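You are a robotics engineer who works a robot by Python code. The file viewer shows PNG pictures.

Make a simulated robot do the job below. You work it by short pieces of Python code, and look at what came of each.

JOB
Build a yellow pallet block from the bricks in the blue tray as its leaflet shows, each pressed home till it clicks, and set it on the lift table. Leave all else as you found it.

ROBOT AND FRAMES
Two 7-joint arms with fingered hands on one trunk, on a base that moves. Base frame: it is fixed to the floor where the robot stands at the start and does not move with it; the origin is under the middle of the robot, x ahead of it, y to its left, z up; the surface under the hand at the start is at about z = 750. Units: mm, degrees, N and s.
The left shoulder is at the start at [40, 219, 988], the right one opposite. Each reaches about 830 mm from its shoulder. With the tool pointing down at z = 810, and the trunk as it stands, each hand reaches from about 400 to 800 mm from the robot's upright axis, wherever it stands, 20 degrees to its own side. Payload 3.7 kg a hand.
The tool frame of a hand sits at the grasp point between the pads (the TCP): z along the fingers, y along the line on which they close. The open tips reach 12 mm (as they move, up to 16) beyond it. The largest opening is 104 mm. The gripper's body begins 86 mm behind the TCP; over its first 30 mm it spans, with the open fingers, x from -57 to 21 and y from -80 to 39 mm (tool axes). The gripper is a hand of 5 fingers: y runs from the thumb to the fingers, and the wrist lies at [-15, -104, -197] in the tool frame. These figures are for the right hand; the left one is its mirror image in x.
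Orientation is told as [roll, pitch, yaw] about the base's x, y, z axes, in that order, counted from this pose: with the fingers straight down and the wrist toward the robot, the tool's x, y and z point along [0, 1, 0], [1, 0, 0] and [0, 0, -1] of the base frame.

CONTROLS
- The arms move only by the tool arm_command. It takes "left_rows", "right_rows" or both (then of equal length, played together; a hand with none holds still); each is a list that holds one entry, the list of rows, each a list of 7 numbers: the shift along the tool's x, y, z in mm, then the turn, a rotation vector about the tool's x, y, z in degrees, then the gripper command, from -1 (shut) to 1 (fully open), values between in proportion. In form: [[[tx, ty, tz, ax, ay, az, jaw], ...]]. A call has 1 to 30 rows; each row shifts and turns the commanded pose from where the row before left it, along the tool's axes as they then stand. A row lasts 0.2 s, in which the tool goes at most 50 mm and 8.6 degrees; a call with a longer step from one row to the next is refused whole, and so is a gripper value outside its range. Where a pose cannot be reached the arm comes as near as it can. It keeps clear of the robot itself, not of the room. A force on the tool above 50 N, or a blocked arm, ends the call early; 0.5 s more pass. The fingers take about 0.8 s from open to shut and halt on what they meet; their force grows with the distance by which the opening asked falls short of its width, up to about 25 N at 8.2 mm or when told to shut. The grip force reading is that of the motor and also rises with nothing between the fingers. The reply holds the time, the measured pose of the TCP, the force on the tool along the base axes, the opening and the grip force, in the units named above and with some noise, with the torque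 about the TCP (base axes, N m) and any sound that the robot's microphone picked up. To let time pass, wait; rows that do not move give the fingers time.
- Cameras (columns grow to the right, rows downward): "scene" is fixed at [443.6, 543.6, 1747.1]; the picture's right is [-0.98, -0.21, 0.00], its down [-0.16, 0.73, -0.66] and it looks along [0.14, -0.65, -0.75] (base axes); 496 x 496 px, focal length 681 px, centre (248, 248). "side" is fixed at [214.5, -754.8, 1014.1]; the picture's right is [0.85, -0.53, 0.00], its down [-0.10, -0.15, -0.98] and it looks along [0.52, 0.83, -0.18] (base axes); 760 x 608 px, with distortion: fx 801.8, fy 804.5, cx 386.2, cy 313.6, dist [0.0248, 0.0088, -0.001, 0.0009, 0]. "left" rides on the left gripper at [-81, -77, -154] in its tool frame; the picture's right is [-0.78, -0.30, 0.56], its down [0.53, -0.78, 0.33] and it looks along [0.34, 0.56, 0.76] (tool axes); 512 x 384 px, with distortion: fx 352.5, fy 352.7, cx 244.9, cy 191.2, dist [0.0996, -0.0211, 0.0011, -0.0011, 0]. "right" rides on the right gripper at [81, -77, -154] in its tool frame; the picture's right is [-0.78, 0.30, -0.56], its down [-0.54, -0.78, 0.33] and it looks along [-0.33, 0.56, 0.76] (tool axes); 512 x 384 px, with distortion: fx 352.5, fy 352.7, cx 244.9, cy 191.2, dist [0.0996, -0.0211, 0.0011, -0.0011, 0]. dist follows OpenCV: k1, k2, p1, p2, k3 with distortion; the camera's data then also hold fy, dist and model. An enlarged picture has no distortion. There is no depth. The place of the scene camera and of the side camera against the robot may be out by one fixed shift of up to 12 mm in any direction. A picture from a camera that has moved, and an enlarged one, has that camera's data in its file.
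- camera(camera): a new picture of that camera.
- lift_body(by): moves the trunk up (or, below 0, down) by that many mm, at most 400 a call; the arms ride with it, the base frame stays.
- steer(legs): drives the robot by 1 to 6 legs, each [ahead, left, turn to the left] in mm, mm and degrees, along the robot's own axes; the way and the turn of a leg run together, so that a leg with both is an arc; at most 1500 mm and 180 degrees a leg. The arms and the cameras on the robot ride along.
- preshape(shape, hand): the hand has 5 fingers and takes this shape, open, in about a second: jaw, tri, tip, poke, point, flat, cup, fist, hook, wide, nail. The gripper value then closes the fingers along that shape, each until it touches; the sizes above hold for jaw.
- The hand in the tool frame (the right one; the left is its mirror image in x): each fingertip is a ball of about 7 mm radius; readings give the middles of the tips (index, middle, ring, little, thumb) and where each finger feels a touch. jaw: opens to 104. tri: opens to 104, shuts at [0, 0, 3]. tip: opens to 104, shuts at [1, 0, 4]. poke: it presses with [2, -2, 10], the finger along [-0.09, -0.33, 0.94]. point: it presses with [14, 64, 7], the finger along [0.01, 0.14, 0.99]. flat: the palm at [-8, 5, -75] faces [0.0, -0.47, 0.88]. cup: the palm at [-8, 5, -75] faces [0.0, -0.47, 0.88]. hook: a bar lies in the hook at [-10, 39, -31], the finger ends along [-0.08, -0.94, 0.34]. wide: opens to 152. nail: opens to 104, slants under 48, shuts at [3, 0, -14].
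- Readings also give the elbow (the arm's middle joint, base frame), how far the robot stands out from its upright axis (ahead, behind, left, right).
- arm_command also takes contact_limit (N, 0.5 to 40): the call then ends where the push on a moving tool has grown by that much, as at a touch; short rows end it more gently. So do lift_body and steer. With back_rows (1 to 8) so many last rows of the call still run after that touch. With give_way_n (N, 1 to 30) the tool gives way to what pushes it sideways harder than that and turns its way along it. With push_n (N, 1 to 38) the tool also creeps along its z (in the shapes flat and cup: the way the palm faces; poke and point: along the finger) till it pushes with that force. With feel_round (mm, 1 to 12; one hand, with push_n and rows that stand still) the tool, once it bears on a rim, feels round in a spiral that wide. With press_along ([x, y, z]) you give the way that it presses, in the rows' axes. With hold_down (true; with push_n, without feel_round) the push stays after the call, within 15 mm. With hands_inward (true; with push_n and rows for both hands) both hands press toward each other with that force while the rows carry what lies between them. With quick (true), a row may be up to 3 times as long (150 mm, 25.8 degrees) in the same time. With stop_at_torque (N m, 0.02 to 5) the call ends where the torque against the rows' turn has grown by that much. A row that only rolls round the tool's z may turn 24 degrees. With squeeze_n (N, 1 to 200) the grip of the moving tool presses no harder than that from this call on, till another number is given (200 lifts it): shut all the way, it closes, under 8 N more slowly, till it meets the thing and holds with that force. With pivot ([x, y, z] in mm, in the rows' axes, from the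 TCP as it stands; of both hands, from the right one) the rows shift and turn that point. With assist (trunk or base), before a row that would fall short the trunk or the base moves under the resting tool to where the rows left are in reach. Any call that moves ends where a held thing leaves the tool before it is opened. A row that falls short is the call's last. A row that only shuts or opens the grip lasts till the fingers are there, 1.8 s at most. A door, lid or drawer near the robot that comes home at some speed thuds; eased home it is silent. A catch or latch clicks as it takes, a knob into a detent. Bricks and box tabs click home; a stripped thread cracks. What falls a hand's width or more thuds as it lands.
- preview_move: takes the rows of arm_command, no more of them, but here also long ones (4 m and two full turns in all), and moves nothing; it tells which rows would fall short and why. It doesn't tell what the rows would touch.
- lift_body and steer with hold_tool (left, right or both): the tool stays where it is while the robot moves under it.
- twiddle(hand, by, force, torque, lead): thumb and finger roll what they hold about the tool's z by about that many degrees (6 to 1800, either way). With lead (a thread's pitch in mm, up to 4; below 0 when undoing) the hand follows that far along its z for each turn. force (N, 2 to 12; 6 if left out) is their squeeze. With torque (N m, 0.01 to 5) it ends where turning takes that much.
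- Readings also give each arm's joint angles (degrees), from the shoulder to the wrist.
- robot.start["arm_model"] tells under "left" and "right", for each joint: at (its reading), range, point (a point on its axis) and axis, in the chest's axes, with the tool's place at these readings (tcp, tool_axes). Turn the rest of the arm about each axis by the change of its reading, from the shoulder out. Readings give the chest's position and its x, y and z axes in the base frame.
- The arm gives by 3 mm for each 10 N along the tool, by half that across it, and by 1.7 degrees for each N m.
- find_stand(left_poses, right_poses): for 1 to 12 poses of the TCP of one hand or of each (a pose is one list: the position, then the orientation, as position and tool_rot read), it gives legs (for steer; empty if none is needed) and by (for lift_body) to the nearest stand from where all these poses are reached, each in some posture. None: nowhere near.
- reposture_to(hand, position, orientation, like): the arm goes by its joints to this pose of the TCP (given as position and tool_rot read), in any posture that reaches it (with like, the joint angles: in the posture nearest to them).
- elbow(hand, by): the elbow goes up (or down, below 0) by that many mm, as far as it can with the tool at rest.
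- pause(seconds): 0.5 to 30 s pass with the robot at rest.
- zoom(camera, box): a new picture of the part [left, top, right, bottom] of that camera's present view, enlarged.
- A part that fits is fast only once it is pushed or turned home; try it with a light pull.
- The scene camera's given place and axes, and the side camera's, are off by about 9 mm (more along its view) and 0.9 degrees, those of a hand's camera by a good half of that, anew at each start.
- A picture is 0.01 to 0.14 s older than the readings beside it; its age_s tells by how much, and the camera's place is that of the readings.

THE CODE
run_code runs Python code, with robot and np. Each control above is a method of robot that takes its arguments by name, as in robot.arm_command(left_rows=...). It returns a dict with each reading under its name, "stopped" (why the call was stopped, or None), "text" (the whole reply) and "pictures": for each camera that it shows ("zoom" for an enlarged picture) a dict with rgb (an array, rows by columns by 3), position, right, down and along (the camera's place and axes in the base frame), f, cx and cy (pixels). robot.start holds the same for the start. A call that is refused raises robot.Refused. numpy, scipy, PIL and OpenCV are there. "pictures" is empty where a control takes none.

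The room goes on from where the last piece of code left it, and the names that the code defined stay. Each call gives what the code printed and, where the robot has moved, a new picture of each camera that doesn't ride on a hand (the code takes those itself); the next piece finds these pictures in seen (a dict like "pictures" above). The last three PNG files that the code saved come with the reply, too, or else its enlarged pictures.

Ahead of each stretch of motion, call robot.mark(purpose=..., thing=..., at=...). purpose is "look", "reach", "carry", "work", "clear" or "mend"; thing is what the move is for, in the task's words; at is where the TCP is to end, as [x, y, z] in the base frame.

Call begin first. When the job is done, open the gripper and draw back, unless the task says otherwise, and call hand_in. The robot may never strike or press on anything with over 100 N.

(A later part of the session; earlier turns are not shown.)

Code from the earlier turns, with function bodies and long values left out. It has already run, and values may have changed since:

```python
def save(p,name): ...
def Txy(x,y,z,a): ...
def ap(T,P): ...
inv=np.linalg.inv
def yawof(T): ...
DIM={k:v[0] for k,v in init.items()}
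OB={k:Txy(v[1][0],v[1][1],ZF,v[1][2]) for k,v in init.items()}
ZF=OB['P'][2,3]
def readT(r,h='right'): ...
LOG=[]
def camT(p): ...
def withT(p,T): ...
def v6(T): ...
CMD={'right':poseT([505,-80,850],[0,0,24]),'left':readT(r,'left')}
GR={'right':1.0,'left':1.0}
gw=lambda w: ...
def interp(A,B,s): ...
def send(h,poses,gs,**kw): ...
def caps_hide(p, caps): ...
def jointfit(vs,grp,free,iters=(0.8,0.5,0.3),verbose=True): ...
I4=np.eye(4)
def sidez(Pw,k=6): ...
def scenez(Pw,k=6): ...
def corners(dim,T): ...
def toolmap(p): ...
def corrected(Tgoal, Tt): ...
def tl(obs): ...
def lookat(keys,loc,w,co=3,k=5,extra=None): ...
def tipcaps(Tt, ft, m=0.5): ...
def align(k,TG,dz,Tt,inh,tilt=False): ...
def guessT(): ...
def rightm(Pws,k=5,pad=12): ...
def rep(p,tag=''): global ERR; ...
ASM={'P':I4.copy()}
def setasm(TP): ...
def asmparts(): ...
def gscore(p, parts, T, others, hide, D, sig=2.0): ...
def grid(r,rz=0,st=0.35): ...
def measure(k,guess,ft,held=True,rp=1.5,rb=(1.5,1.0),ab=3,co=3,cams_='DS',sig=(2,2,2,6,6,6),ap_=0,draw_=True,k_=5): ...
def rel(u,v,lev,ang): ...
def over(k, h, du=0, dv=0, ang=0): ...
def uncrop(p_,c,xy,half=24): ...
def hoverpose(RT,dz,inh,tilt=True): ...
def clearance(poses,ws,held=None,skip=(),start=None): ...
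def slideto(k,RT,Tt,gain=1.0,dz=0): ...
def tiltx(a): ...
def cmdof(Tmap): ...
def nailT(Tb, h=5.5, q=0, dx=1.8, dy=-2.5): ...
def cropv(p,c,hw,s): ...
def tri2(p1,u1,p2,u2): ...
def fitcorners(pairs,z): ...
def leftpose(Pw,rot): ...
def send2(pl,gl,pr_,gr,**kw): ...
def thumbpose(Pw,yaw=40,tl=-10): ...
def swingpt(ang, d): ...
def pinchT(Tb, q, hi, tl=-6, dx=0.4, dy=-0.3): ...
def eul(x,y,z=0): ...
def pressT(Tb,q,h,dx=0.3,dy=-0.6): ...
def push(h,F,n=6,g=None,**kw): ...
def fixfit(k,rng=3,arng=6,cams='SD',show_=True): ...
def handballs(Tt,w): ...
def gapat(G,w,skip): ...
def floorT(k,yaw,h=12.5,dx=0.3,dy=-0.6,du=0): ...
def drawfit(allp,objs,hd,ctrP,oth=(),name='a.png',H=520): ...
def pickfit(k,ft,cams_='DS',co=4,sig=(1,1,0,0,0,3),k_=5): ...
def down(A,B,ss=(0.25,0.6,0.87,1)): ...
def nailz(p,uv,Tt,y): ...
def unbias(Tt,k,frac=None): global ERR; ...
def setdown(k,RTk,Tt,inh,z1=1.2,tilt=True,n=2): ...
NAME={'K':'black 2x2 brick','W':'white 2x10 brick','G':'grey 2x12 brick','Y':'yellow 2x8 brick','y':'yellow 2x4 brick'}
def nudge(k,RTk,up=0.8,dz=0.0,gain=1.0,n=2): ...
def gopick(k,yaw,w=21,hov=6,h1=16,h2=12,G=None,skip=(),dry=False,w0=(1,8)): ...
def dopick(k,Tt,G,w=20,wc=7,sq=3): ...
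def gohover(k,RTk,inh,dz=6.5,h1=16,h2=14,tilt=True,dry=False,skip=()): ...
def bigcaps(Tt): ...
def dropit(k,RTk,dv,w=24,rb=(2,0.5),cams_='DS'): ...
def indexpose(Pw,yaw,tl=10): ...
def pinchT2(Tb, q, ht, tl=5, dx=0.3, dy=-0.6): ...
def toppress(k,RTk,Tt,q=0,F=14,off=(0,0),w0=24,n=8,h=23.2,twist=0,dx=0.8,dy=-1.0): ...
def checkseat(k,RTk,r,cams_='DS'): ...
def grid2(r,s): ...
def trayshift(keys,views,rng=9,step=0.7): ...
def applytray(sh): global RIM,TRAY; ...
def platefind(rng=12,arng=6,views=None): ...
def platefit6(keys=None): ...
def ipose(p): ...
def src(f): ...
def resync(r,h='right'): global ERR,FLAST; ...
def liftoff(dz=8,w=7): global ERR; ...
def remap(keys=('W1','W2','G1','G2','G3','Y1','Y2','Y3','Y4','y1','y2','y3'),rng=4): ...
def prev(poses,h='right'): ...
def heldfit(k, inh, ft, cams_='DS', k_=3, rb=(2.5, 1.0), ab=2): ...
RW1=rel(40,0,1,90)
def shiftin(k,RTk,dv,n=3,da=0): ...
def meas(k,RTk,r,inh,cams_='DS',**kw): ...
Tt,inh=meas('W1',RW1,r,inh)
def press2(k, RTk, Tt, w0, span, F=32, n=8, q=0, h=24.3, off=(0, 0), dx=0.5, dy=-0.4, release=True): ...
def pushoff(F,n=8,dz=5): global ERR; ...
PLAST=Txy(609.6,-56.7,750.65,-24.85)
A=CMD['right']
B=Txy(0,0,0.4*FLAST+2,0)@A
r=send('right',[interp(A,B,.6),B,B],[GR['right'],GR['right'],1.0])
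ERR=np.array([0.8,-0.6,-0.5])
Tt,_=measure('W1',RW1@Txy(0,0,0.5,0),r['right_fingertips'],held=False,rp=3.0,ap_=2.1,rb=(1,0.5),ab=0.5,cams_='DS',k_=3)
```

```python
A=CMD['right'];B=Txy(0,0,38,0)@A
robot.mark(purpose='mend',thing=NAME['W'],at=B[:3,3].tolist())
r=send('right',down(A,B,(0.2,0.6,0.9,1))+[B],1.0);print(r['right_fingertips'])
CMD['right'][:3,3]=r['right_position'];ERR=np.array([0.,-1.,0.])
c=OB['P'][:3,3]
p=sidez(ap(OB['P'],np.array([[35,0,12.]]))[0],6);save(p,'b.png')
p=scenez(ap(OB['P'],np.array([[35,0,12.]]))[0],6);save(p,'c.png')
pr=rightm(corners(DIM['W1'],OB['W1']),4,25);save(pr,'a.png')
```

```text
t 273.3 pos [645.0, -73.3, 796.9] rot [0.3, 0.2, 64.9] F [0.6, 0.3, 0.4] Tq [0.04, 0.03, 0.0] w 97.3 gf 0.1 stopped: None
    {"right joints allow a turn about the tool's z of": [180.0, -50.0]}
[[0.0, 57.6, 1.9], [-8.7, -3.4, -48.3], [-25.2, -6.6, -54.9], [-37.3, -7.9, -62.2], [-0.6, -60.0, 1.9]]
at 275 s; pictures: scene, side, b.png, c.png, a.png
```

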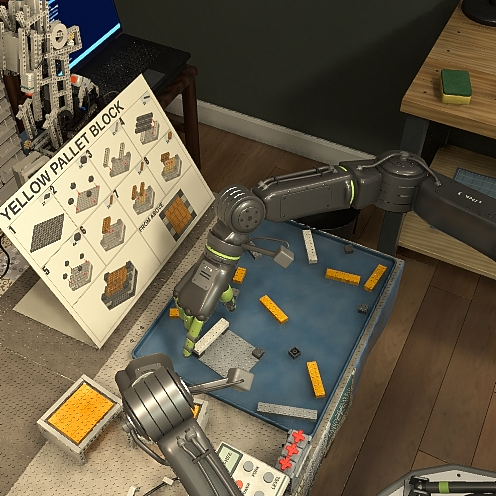

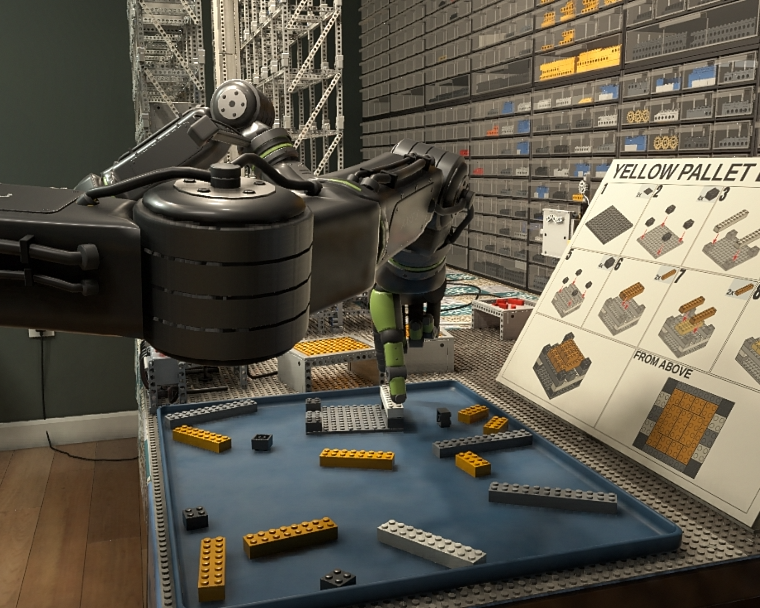

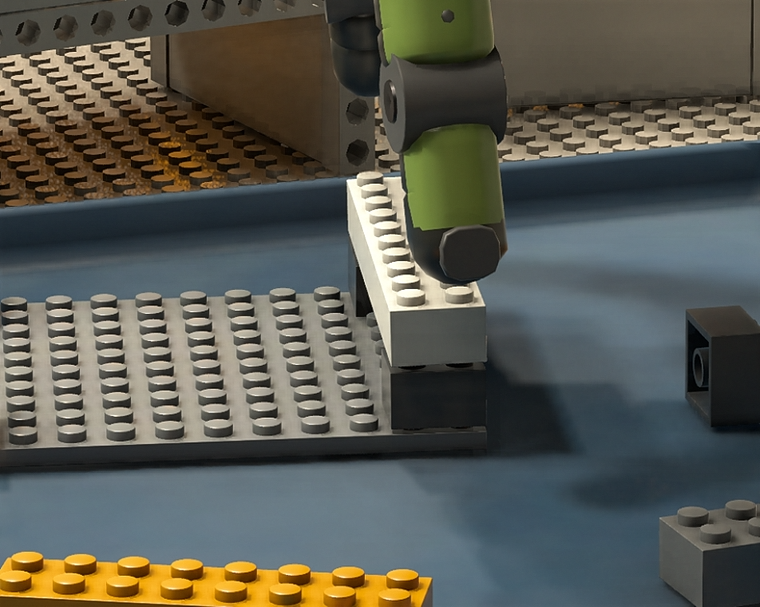

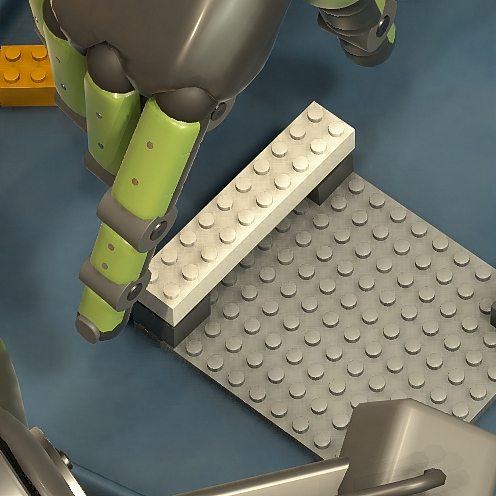

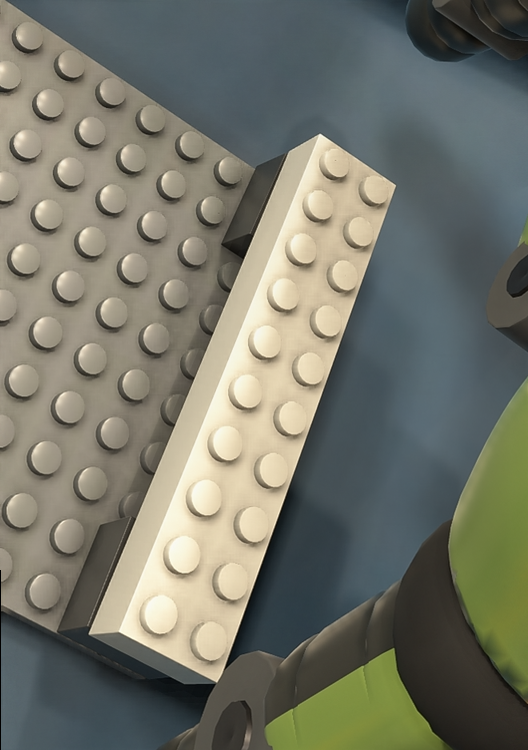

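```python
RT2=ASM.pop('K2');RT3=ASM.pop('K3')
def multifit(keys,r,cams_='DSR',k_=5,ctr=None,sig=(1,1,1,4,4,2),fitA=True):
    # fit the assembly and some single bricks together
    ft=r['right_fingertips'];Tt=guessT();parts=asmparts();TP=OB['P']
    P=np.concatenate([corners(DIM[k],OB[k]) for k in keys]);ctr=P.mean(0) if ctr is None else ctr
    pr=rightm(np.r_[P,corners(DIM['P'],TP)],k_,14);hd=caps_hide(pr,tipcaps(Tt,ft));oth=[(DIM[k],OB[k]) for k in keys]
    D=grid(3,1.05);sc,_=gscore(pr,parts,TP,oth,hd,D);sc-=0.004*sc.max()*D[:,2]**2;pr=withT(pr,Txy(*(-D[sc.argmax()]),0)@camT(pr));Tt=toolmap(pr)
    hd=caps_hide(pr,tipcaps(Tt,ft));hd2=caps_hide(pr,tipcaps(Tt,ft,1.5)+bigcaps(Tt))
    fx={t:f(ctr) for t,f in (('D',sidez),('S',scenez)) if t in cams_}
    vs=[dict(p=pr,hide=hd,sig=[1.5,1.5,1.5,.15,.15,.25],tag='R',piv=toolmap(pr),skip=[])]+[dict(p=p,hide=hd2,sig=[0]*6,tag=t,piv=I4,skip=[]) for t,p in fx.items()]
    ob={'A':(parts,TP)};sg={'A':[1,1,0.15,0.1,0.1,1]}
    for k in keys: ob[k]=([(DIM[k],I4)],OB[k]);sg[k]=sig
    ps_,G,Dv,Ms=jointfit(vs,ob,sg,iters=(1.2,1.0,0.6,0.4,0.3))
    setasm(G['A']);Tt=rep(ps_[0])
    for k in keys: OB[k]=G[k]
    drawfit([ps_[0]]+list(fx.values()),[(DIM[k],OB[k]) for k in keys]+[(d,OB['P']@T) for d,T in parts],hd,P,[]);return Tt
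OB['K2']=OB['P']@RT2@Txy(0,0,0.7,0);OB['K3']=OB['P']@RT3@Txy(0,0,0.7,0)
Tt=multifit(['K2','K3','W1'],r)
for k,RT in (('K2',RT2),('K3',RT3),('W1',RW1)):
    T=inv(OB['P'])@OB[k];print(k,(T[:3,3]-RT[:3,3]).round(2),'up in plate',np.degrees(T[:3,2]).round(1),v6(inv(RT)@T))
```

```text
[('R', 'A', 1879, 1898, 0.29), ('R', 'K2', 36, 44, 0.21), ('R', 'K3', 28, 42, 0.17), ('R', 'W1', 570, 571, 0.26), ('D', 'A', 829, 1172, 0.78), ('D', 'K2', 28, 32, 0.57), ('D', 'K3', 29, 64, 0.67), ('D', 'W1', 213, 285, 0.15), ('S', 'A', 428, 1578, 0.72), ('S', 'K2', 39, 60, 0.35), ('S', 'K3', 25, 39, 0.22), ('S', 'W1', 331, 558, 0.23)]
 tool [648.42 -70.77 796.98] [ 0.22  0.07 64.86]  minus cmd [3.42 2.53 0.08] [-0.06 -0.01  0.17]
K2 [-0.26 -0.44  0.84] up in plate [ 3.8  4.6 57. ] [-0.26 -0.44  0.84 -4.7   3.7  -2.44]
K3 [-0.3   1.62  0.3 ] up in plate [ 5.3  0.7 57.1] [1.62 0.3  0.3  5.26 0.63 0.76]
W1 [ 0.02 -0.7   2.35] up in plate [-1.6  0.2 57.3] [-0.7  -0.02  2.35 -1.57  0.17 -0.04]
at 281 s; pictures: a.png
```

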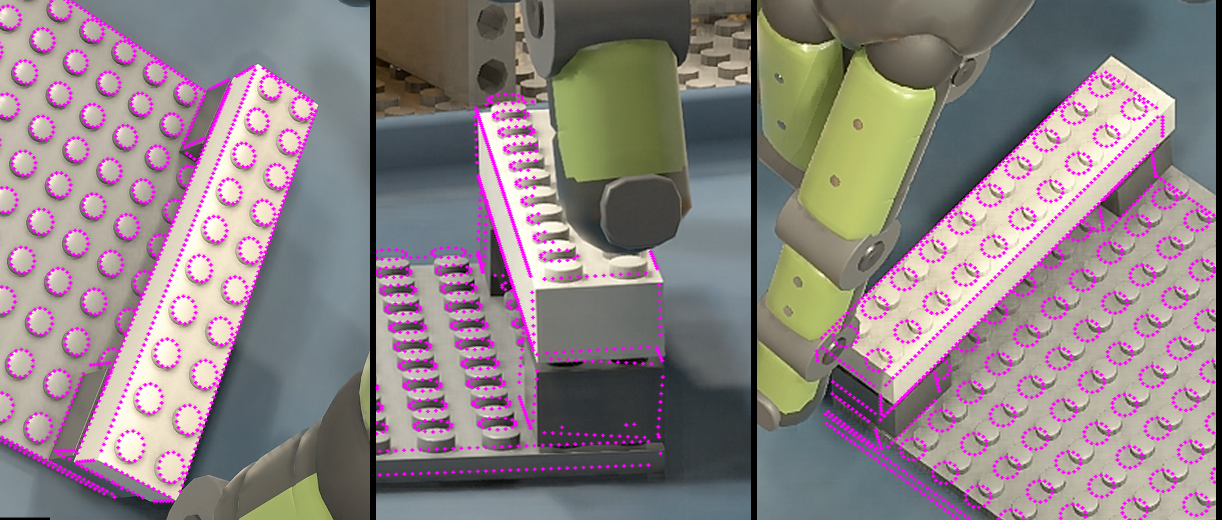

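```python
ASM['K2']=RT2;ASM['K3']=RT3;setasm(OB['P'])
ASM['W1']=RW1@Txy(-0.7,0,2.3,0);setasm(OB['P'])
P0=OB['P'].copy()
platefind(6,3)
print(v6(inv(P0)@OB['P']))
T=platefit6();setasm(Txy(*T[:2,3],ZF+0.05,yawof(T)));print(v6(OB['P']))
c=OB['P'][:3,3];p=scenez(c,5);drawfit([p],[(d,OB['P']@T) for d,T in asmparts()],None,corners(DIM['P'],OB['P']),[])
```

```text
[(np.float64(1152.07), np.float64(0.0), [-2.0, -4.0]), (np.float64(1038.95), np.float64(1.0), [-2.0, -3.0]), (np.float64(1007.12), np.float64(-1.0), [-2.0, -3.0])]
[-0.01 -4.47  0.01 -0.   -0.   -0.  ]
[('D', 'A', 1956, 2170, 0.32), ('S', 'A', 2002, 2535, 0.46)]
[ 0.05  0.75 -0.   -0.12  0.    0.01]
[611.54 -58.15 750.83   0.     0.   -26.47]
at 287 s; pictures: a.png
```

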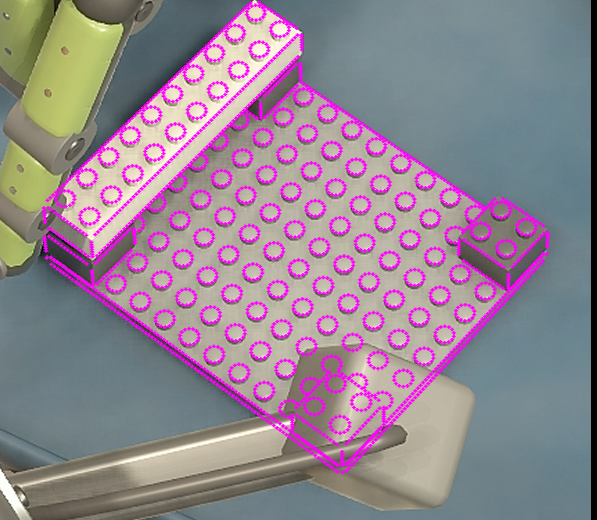

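```python
ERR=np.array([0.3,-0.7,-0.2])
TG=OB['P']@RW1;A=CMD['right'];B=cmdof(pressT(TG,0,25.5,dx=0.5,dy=-0.4))
robot.mark(purpose='work',thing=NAME['W'],at=B[:3,3].tolist())
r=send('right',[Txy(0,0,1.5,0)@interp(A,B,.4),Txy(0,0,1.0,0)@B,B,B],[gw(80),gw(55),gw(48),gw(48)],squeeze_n=200);print(r['right_fingertips'])
Tt,_=measure(None,None,r['right_fingertips'],held=False,rp=2.5,ap_=1.4,cams_='DS',k_=2)
print(v6(OB['P']),ap(inv(OB['P']@RW1)@Tt,np.array(r['right_fingertips'])[[0,4]]).round(1))
```

```text
t 288.0 pos [646.8, -74.8, 792.6] rot [-0.1, -0.2, 63.8] F [0.0, 0.6, 0.3] Tq [0.01, -0.02, 0.04] w 49.7 gf 8.4 stopped: None
    {"right joints allow a turn about the tool's z of": [180.0, -50.0]}
[[-0.4, 28.1, 4.6], [-8.7, -3.4, -48.3], [-25.4, -6.6, -56.3], [-37.3, -7.9, -62.2], [-0.7, -33.9, 3.1]]
[('R', 'A', 2291, 2455, 0.42), ('D', 'A', 1929, 2086, 0.34), ('S', 'A', 2067, 2596, 0.42)]
plate moved [-0.02  0.06 -0.02]
 tool [648.94 -74.27 792.73] [-0.02  0.   63.8 ]  minus cmd [1.53 0.55 0.79] [-0.02  0.    0.27]
[611.54 -58.09 750.76  -0.01   0.02 -26.49] [[ 30.1  -1.3  22. ]
 [-31.9  -1.9  23.5]]
at 288 s; pictures: scene, side, a.png
```

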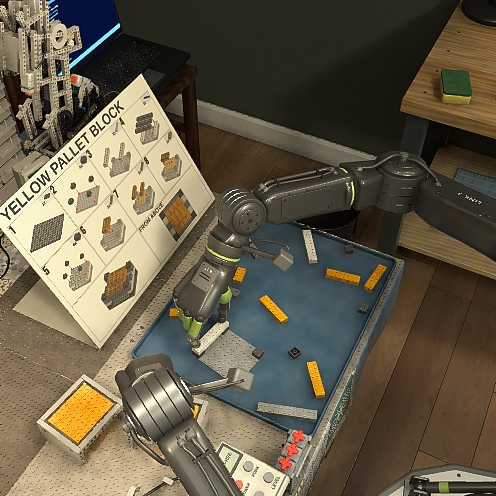

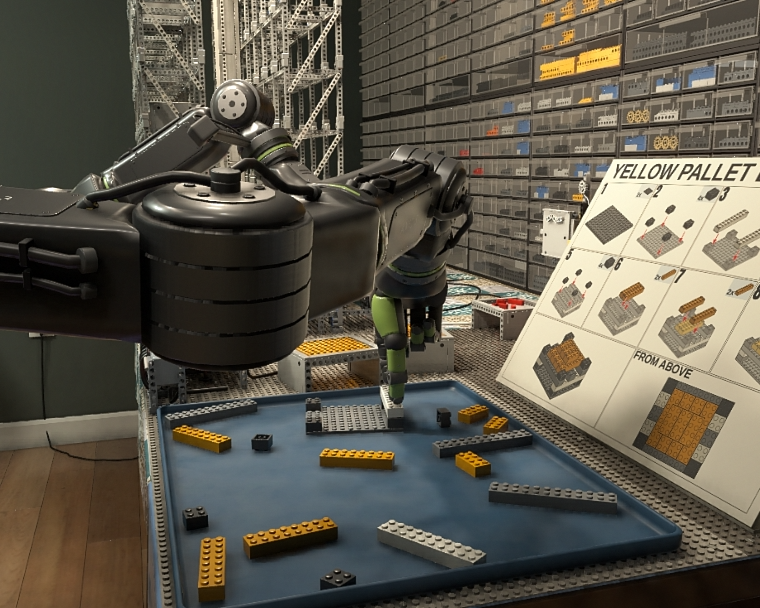

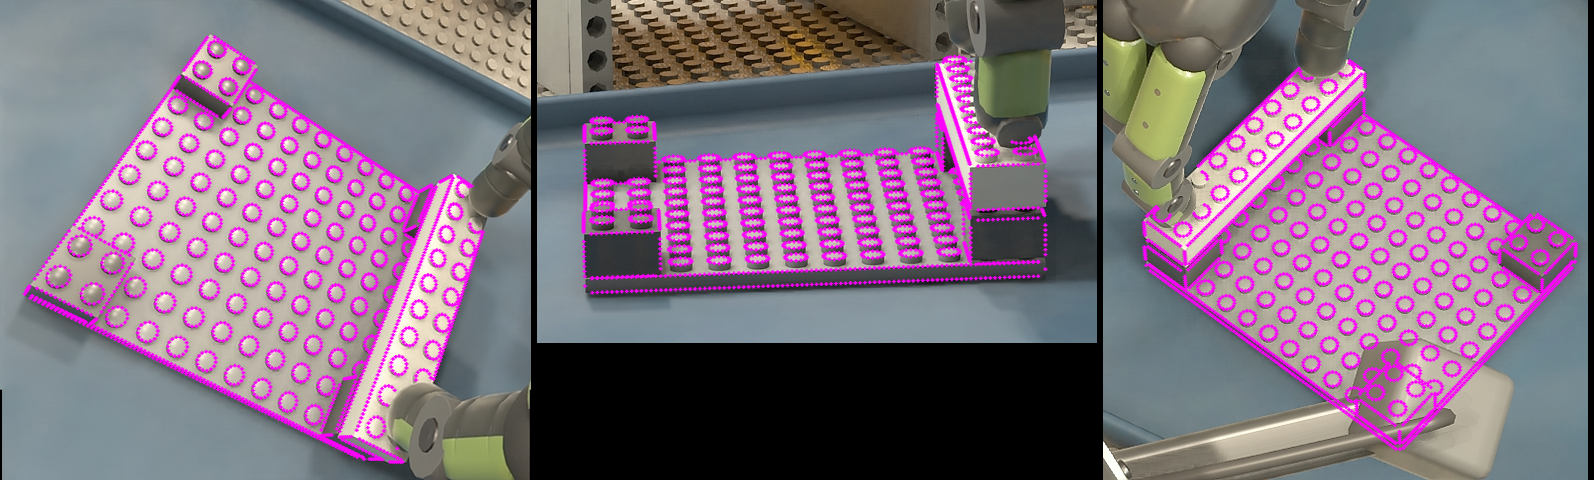

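```python
def pushoff(F,n=8,dz=4,E=(1.0,0.0,0.0)):
    global ERR
    r=push('right',F,n=n);print(r['right_fingertips']);resync(r)
    A=CMD['right'];B=Txy(0,0,dz+0.4*FLAST+5.5,0)@A
    robot.mark(purpose='clear',thing='pallet block',at=B[:3,3].tolist())
    r2=send('right',[interp(A,B,.6),B,B],GR['right'])
    CMD['right'][:3,3]=r2['right_position'];ERR=np.array(E,float);return r2
TG=OB['P']@RW1;d=TG[:3,:3]@np.array([0.3,1.6,-1.2]);A=CMD['right'];B=Txy(*d,0)@A
robot.mark(purpose='work',thing=NAME['W'],at=B[:3,3].tolist())
r=send('right',[B],GR['right'])
r=pushoff(32,n=9,E=(1.5,0.5,0))
del ASM['W1'];RT2=ASM.pop('K2');RT3=ASM.pop('K3')
Tt,_=measure('W1',RW1,r['right_fingertips'],held=False,rp=3.0,ap_=2.1,rb=(1,0.5),ab=0.5,cams_='DS',k_=3)
print(v6(OB['P']),v6(inv(OB['P']@RW1)@OB['W1']))
p=sidez(ap(OB['P'],np.array([[35,0,12.]]))[0],6);save(p,'b.png')
```

```text
t 288.7 pos [646.5, -72.6, 792.3] rot [-0.1, -0.2, 63.8] F [-0.4, 0.2, 0.5] Tq [-0.01, -0.02, 0.0] w 47.5 gf 0.0 stopped: None
    {'right_touch': [[2.3, 33.0, 12.1], None, None, None, None], "right joints allow a turn about the tool's z of": [180.0, -60.0]}
t 291.0 pos [647.3, -72.5, 789.0] rot [-0.6, -1.3, 64.0] F [-4.4, -3.7, 33.3] Tq [0.02, 0.15, 0.07] w 47.5 gf 0.0 stopped: None
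    {'left_mean force': [0.07, -0.03, -0.16], 'right_mean force': [-2.65, -2.23, 24.54], 'right_touch': [[2.5, 32.1, 11.9], None, None, None, [2.3, -35.6, 11.9]], "right joints allow a turn about the tool's z of": [180.0, -50.0], 'heard': 'click, click, click'}
[[-0.2, 30.6, 4.0], [-8.7, -3.4, -48.3], [-25.3, -7.5, -54.7], [-36.4, -7.7, -61.9], [0.3, -32.7, 3.3]]
t 291.9 pos [645.6, -73.0, 789.2] rot [-0.3, 0.2, 63.8] F [0.1, 0.4, 0.2] Tq [-0.02, 0.03, 0.0] w 30.6 gf 0.1 stopped: None
    {"right joints allow a turn about the tool's z of": [180.0, -50.0]}
plate moved [-3.57  2.19 -0.7 ]
 tool [647.19 -73.36 789.21] [-0.57 -0.54 63.84]  minus cmd [ 1.59 -0.36  0.01] [ 0.03  0.76 -0.16]
[('R', 'W1', 357, 405, 0.34), ('D', 'W1', 307, 381, 0.31), ('S', 'W1', 358, 408, 0.21)]
in hand [ 2.97 -0.62 22.96  0.44  0.    1.1 ]  tips in brick [[11.7, 0.6, 23.7], [-5.7, -1.0, 25.6]]
[609.32 -54.54 750.78   0.01  -0.01 -27.19] [-0.05  0.07  0.02 -0.56 -0.1  -0.06]
at 292 s; pictures: scene, side, a.png, b.png
```

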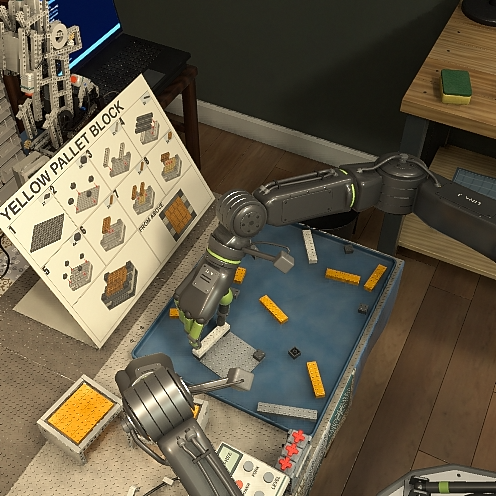

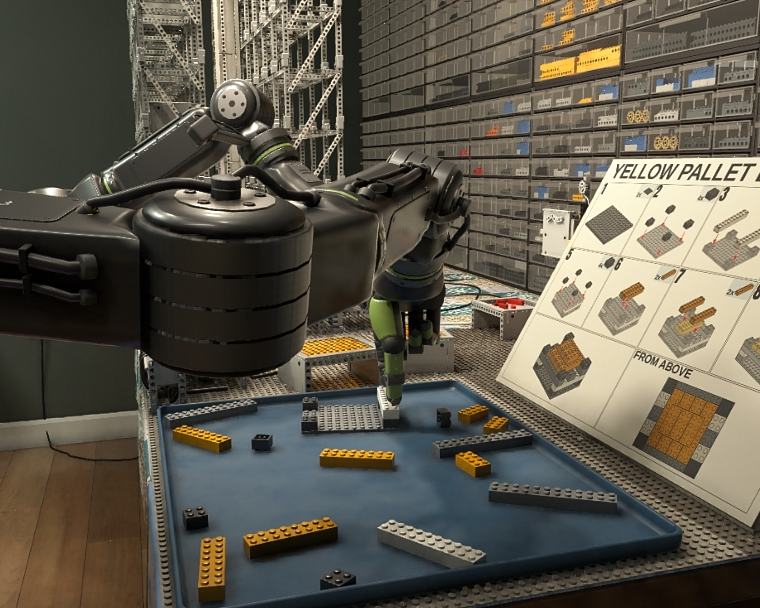

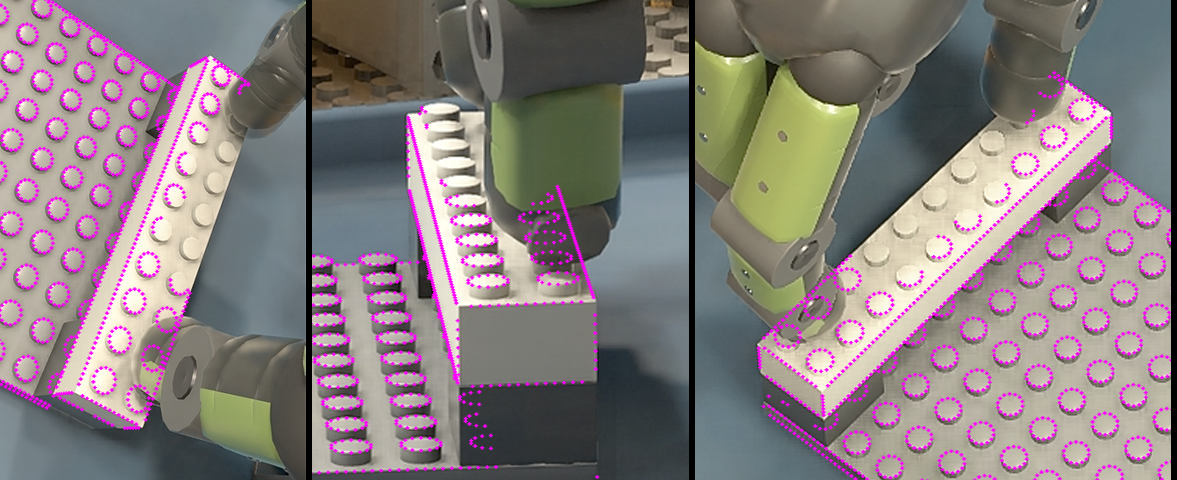

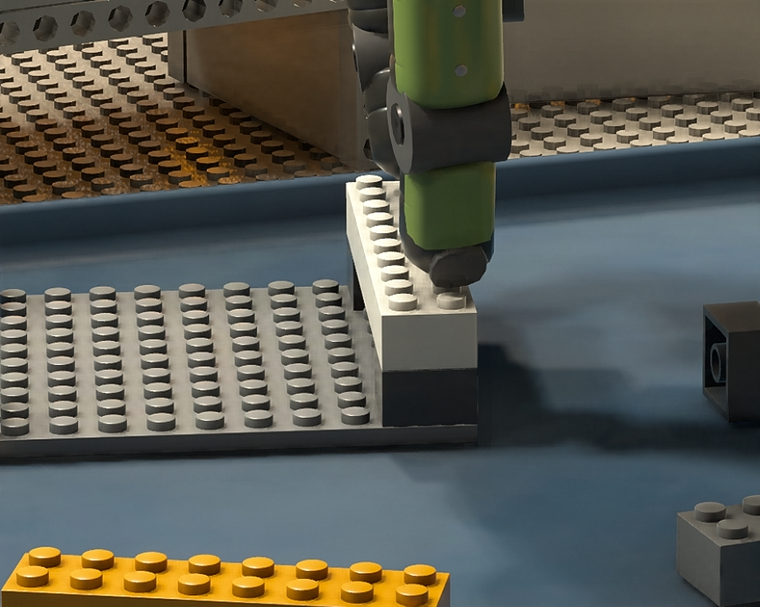

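```python
ASM['K2']=RT2;ASM['K3']=RT3;ASM['W1']=RW1;setasm(OB['P'])
print(LOG[-1]['text']);print(GR)
sh=remap(('W2','G1','G2','G3','Y1','Y2','Y3','Y4','y3'),rng=3);M=applytray(sh)
```

```text
time_s: 291.9
left_position: [657.2, 126.7, 877.5]
left_tool_rot: [0.6, 0.7, -59.8]
left_contact_force: [0.0, 0.7, -0.3]
left_ft_torque: [-0.02, 0.01, 0.04]
left_gripper_width: 0.1
left_gripper_force: 0.0
left_shape: point
left_fingertips: [[-13.3, 59.4, 3.4], [10.6, -7.4, -57.9], [24.8, -9.2, -63.4], [37.2, -10.4, -66.0], [-17.3, 31.3, -26.8]]
left_joint angles: [76.6, 19.3, -43.9, 70.6, 72.7, -88.3, -19.4]
left_elbow: [403.9, 361.5, 928.0]
right_position: [645.6, -73.0, 789.2]
right_tool_rot: [-0.3, 0.2, 63.8]
right_contact_force: [0.1, 0.4, 0.2]
right_ft_torque: [-0.02, 0.03, 0.0]
right_gripper_width: 30.6
right_gripper_force: 0.1
right_shape: tip
right_fingertips: [[3.3, 11.3, -0.6], [-7.8, -4.1, -50.1], [-24.9, -6.3, -56.9], [-35.6, -8.2, -64.1], [2.1, -6.1, -2.7]]
right_joint angles: [82.0, 35.4, -75.7, 75.3, 97.4, -64.3, -28.2]
right_elbow: [371.9, -337.8, 951.1]
right joints allow a turn about the tool's z of: [180.0, -50.0]
trunk travel left (down, up): [-223.0, 248.0]
robot x, y, heading: [64.0, 52.1, 0.0]
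stands out: [659.0, 427.0, 389.0, 461.0]
chest position: [65.9, 49.8, 986.1]
chest axes: [[1.0, 0.0002, -0.0027], [-0.0002, 1.0, 0.0003], [0.0027, -0.0003, 1.0]]
{'right': -0.07692307692307687, 'left': 1}
{'W2': ([0.5, 0.5], 2.8), 'G1': ([0.0, 1.0], 1.8), 'G2': ([0.5, 1.0], 1.9), 'G3': ([0.0, 0.5], 2.4), 'Y1': ([0.0, 0.5], 2.1), 'Y2': ([0.5, 0.5], 2.4), 'Y3': ([0.5, 0.5], 2.7), 'Y4': ([0.0, 0.5], 2.1), 'y3': ([0.0, 0.5], 2.1)}
tray [0.21 0.63 0.08] 0.3
tray total [ 2.35 -0.43 -0.34]
at 292 s; pictures: 1703_zoom.png, 1704_zoom.png, 1705_zoom.png
```

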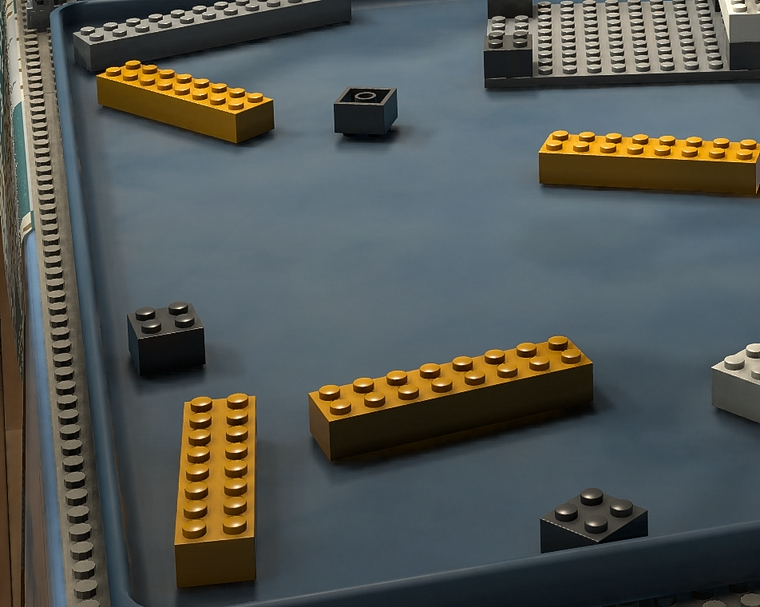

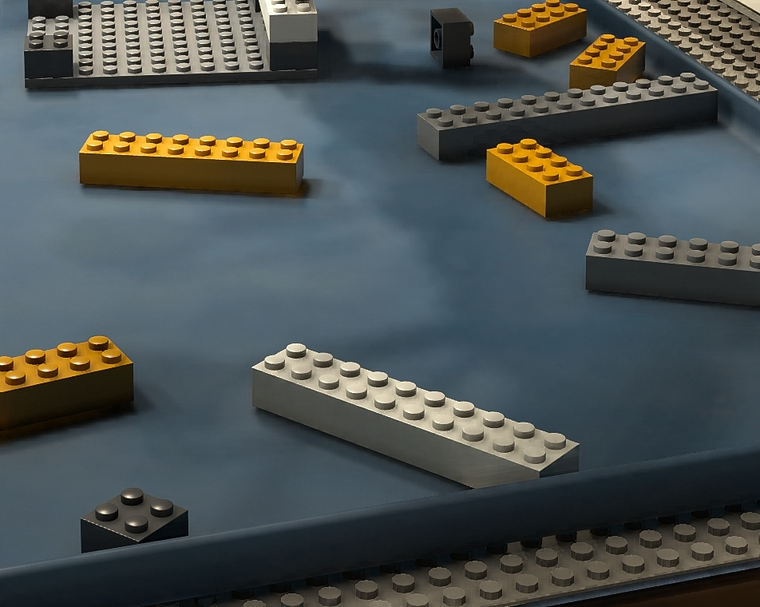

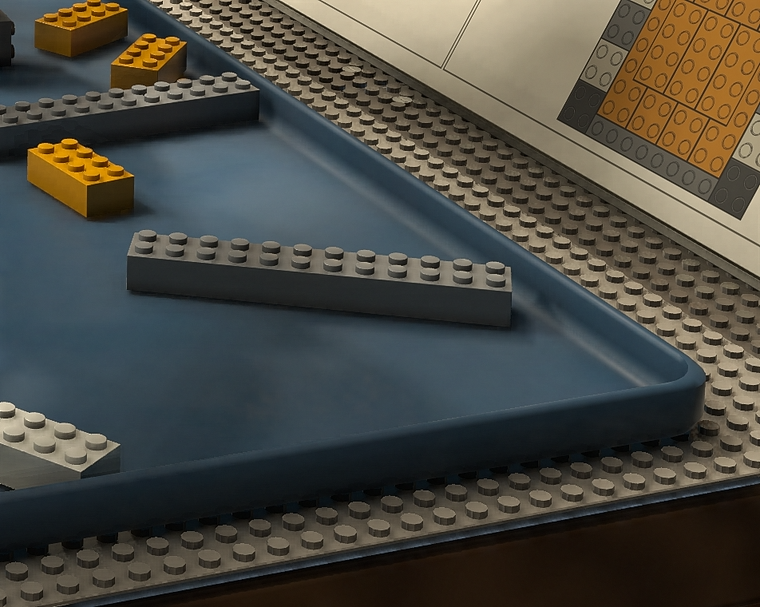

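```python
ERR=np.array([1.5,0.0,1.0])
G=floorT('W2',19,h=12.4,dx=0.1,dy=-0.5)
r=gopick('W2',19,w=22,hov=5,h1=22,h2=20,G=G,w0=(48,48,40,30))
print(r['right_fingertips'])
Tt=pickfit('W2',r['right_fingertips'],k_=3,co=5)
```

```text
15 [ 0.    0.   18.84] [(0.4, 'W1'), (4.7, 'W1'), (8.4, 'W1'), (13.6, 'W1'), (15.1, 'W1'), (22.4, 'W1'), (25.4, 'Y1'), (27.5, 'Y1'), (29.0, 'Y1'), (29.0, 'W2'), (13.2, 'W2'), (7.9, 'W2'), (4.9, 'W2'), (4.0, 'W2'), (2.8, 'W2')]
t 296.2 pos [512.9, -332.9, 778.3] rot [-0.7, 1.3, 18.4] F [-0.6, -0.4, -0.3] Tq [0.01, -0.03, -0.01] w 18.8 gf 0.0 stopped: None
    {"right joints allow a turn about the tool's z of": [160.0, -170.0]}
[[0.9, 17.1, 4.6], [-9.2, -2.2, -46.5], [-25.0, -6.8, -56.2], [-35.8, -8.0, -62.5], [-0.7, -19.4, 3.4]]
[('R', 'W2', 382, 394, 0.43), ('D', 'W2', 298, 349, 0.55), ('S', 'W2', 456, 512, 0.64)]
W2 moved [-0.19 -0.1   0.    0.    0.   -0.16]
 tool [ 513.55 -333.1   777.45] [-0.09  0.21 18.45]  minus cmd [0.4  1.35 7.65] [-0.09  0.21 -0.39]
tips in brick [[-2.2, 17.1, 19.2], [-0.7, -19.4, 20.5]] TCP over floor 24.05
at 296 s; pictures: scene, side, a.png
```

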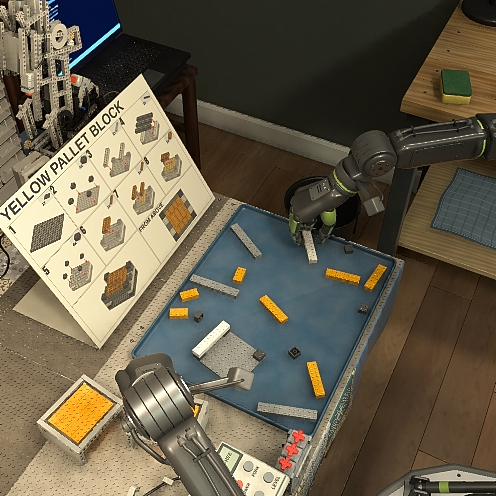

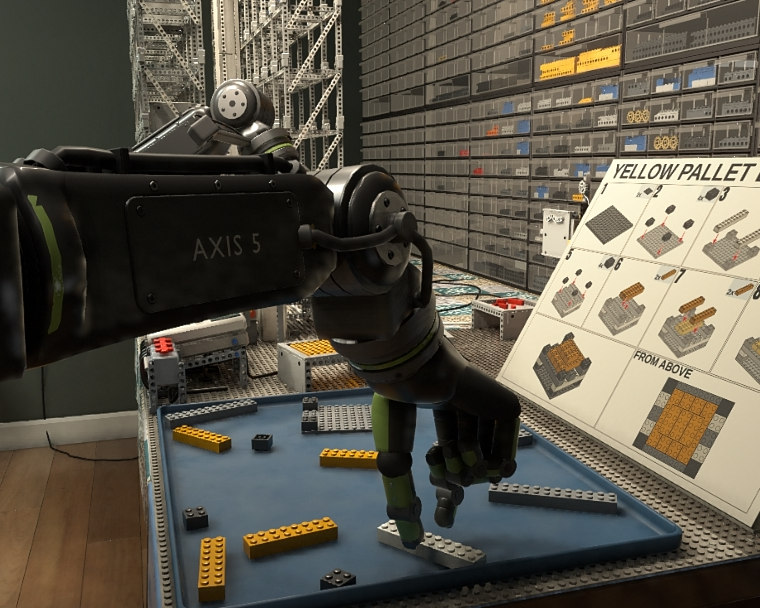

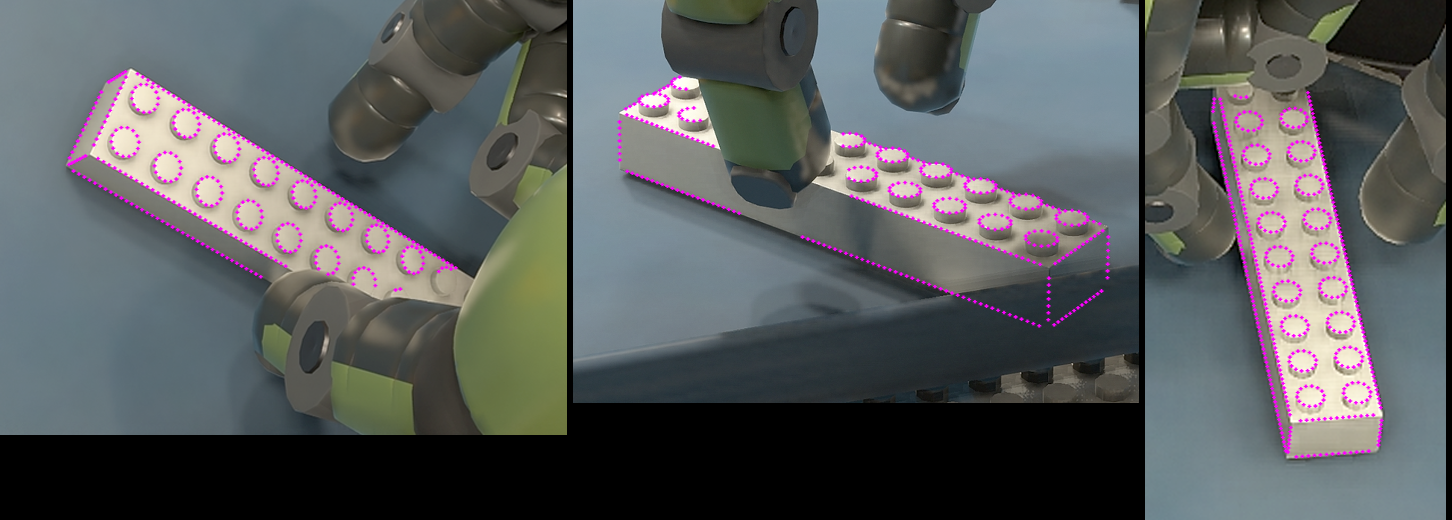

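```python
def resync(r,h='right'):
    global ERR,FLAST
    T=readT(r,h);F=max(r[h+'_contact_force'][2],0);F=F if F>2 else 0;T[2,3]-=0.68*F
    T[:3,:3]=CMD[h][:3,:3];CMD[h]=T
    if h=='right': ERR=np.array([1.0,0.0,0.68*F]);FLAST=F
def pushoff(F,n=8,dz=5,E=(1.0,0.0,0.0)):
    global ERR
    r=push('right',F,n=n);print(r['right_fingertips']);resync(r)
    A=CMD['right'];B=Txy(0,0,dz+0.68*FLAST+1,0)@A
    robot.mark(purpose='clear',thing='pallet block',at=B[:3,3].tolist())
    r2=send('right',[interp(A,B,.6),B,B],GR['right'])
    CMD['right'][:3,3]=r2['right_position'];ERR=np.array(E,float);return r2
CMD['right']=readT(r,'right');ERR=np.array([0.6,-0.2,-0.8])
Tt=pickfit('W2',r['right_fingertips'],k_=3,co=3);Tt=unbias(Tt,'W2')
G=floorT('W2',19,h=12.6,dx=0.1,dy=-0.8)
r=dopick('W2',Tt,G,w=21,wc=7,sq=3)
inh0=inv(guessT())@OB['W2']
Tt,inh=heldfit('W2',inh0,r['right_fingertips'],ab=6)
```

```text
[('R', 'W2', 388, 406, 0.24), ('D', 'W2', 330, 383, 0.44), ('S', 'W2', 421, 482, 0.65)]
W2 moved [ 0.01 -0.02  0.    0.    0.   -0.03]
 tool [ 513.85 -332.93  777.34] [-0.7   1.32 18.18]  minus cmd [ 0.95 -0.03 -0.96] [-0.    0.02 -0.22]
tips in brick [[-2.1, 17.3, 18.8], [-0.8, -19.1, 20.8]] TCP over floor 23.94
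t 297.8 pos [514.3, -334.8, 766.0] rot [0.3, -0.3, 19.0] F [1.1, 0.7, 2.6] Tq [0.04, -0.04, 0.01] w 11.2 gf 3.8 stopped: None
    {'left_mean force': [-0.53, 0.05, 0.46], 'right_mean force': [0.71, -0.18, 1.96], 'right_touch': [[1.5, 11.9, 8.4], None, None, None, [0.2, -7.5, 3.4]], "right joints allow a turn about the tool's z of": [160.0, -170.0]}
[[-0.9, 13.6, 4.3], [-8.2, -2.6, -49.3], [-25.3, -6.4, -56.8], [-36.4, -8.2, -62.8], [0.2, -12.5, 2.6]]
[('R', 'W2', 325, 345, 0.23)]
in hand [ 1.03  0.81 12.47  1.39 -1.23 89.78]  tips in brick [[2.0, 12.5, 8.5], [0.8, -13.6, 9.5]]
at 298 s; pictures: scene, side, a.png
```

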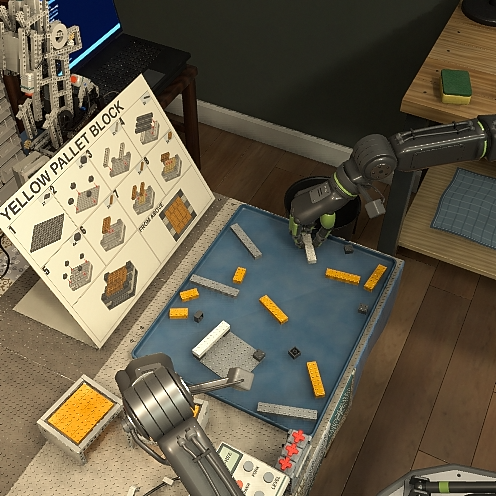

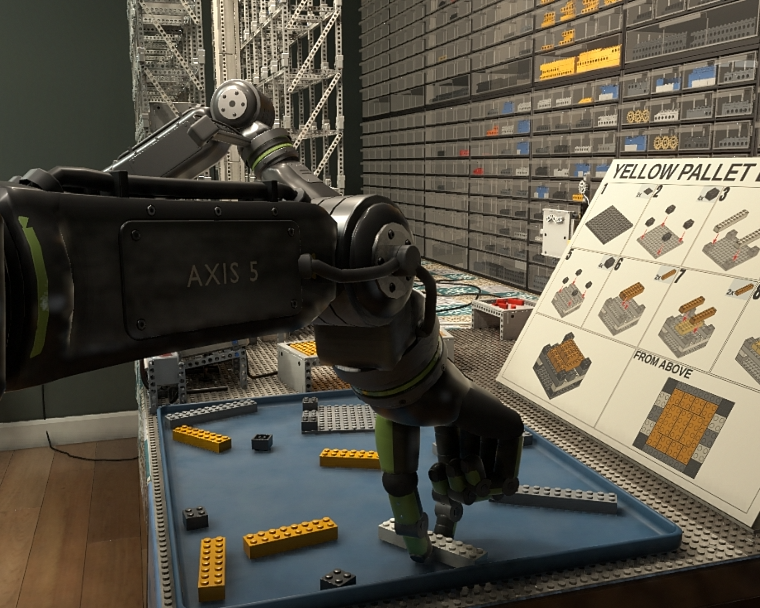

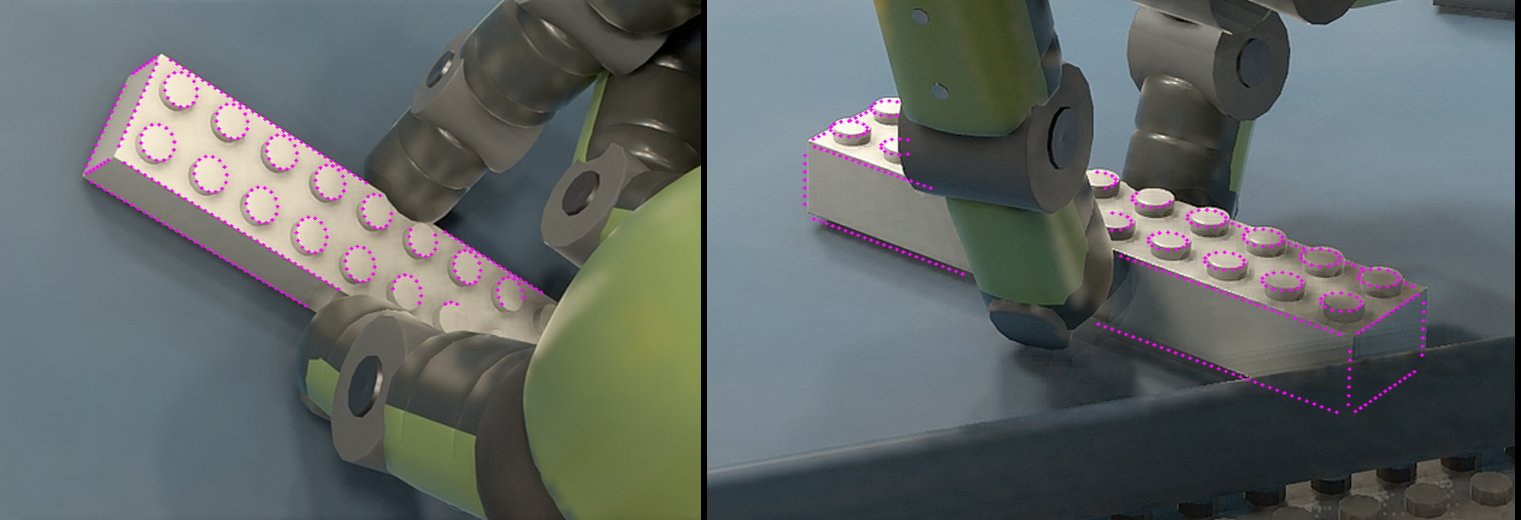

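```python
RW2=rel(-40,0,1,-90);WH=10;ERR=np.array([1.2,0.8,0.0])
r=gohover('W2',RW2,inh,dz=6,h1=34,h2=22,tilt=False)
Tt,inh=meas('W2',RW2,r,inh,rb=(2.5,1.0),ab=5,co=4,sig=(2,2,2,8,8,6))
```

```text
16 [  0.    0.  -27.4] [(1.8, 'rim'), (2.2, 'rim'), (5.2, 'rim'), (16.2, 'rim'), (35.5, 'Y2'), (39.7, 'Y2'), (27.6, 'Y1'), (25.1, 'Y1'), (26.1, 'Y1'), (26.7, 'Y1'), (23.3, 'K4'), (21.3, 'K4'), (17.8, 'K4'), (12.7, 'K1'), (8.7, 'K4'), (4.0, 'K4')]
t 302.0 pos [573.0, -40.5, 784.6] rot [0.3, -0.2, -27.1] F [0.0, 0.3, -0.7] Tq [0.01, -0.03, 0.0] w 8.9 gf 2.3 stopped: None
    {'right_touch': [[0.1, 8.0, 3.8], None, None, None, [-0.7, -8.4, 2.7]], "right joints allow a turn about the tool's z of": [110.0, -240.0]}
[[-0.7, 13.7, 4.5], [-9.4, -2.5, -51.0], [-24.7, -6.3, -60.2], [-35.9, -6.5, -65.7], [0.4, -13.8, 2.5]]
plate moved [-0.08 -0.02  0.  ]
 tool [573.8  -39.46 783.45] [  0.22  -0.17 -27.19]  minus cmd [ 2.71 -2.18 -1.21] [ 0.22 -0.17  0.22]
[('R', 'W2', 345, 358, 0.34), ('D', 'W2', 382, 412, 0.31), ('S', 'W2', 67, 176, 0.56)]
in hand [ 0.85  0.66 13.15 -0.2  -0.01 88.8 ]  tips in brick [[1.8, 13.0, 8.6], [0.2, -14.4, 10.7]]
OFFSET [2.06 2.66 4.09 0.31 0.09 1.21]
at 302 s; pictures: scene, side, a.png
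```

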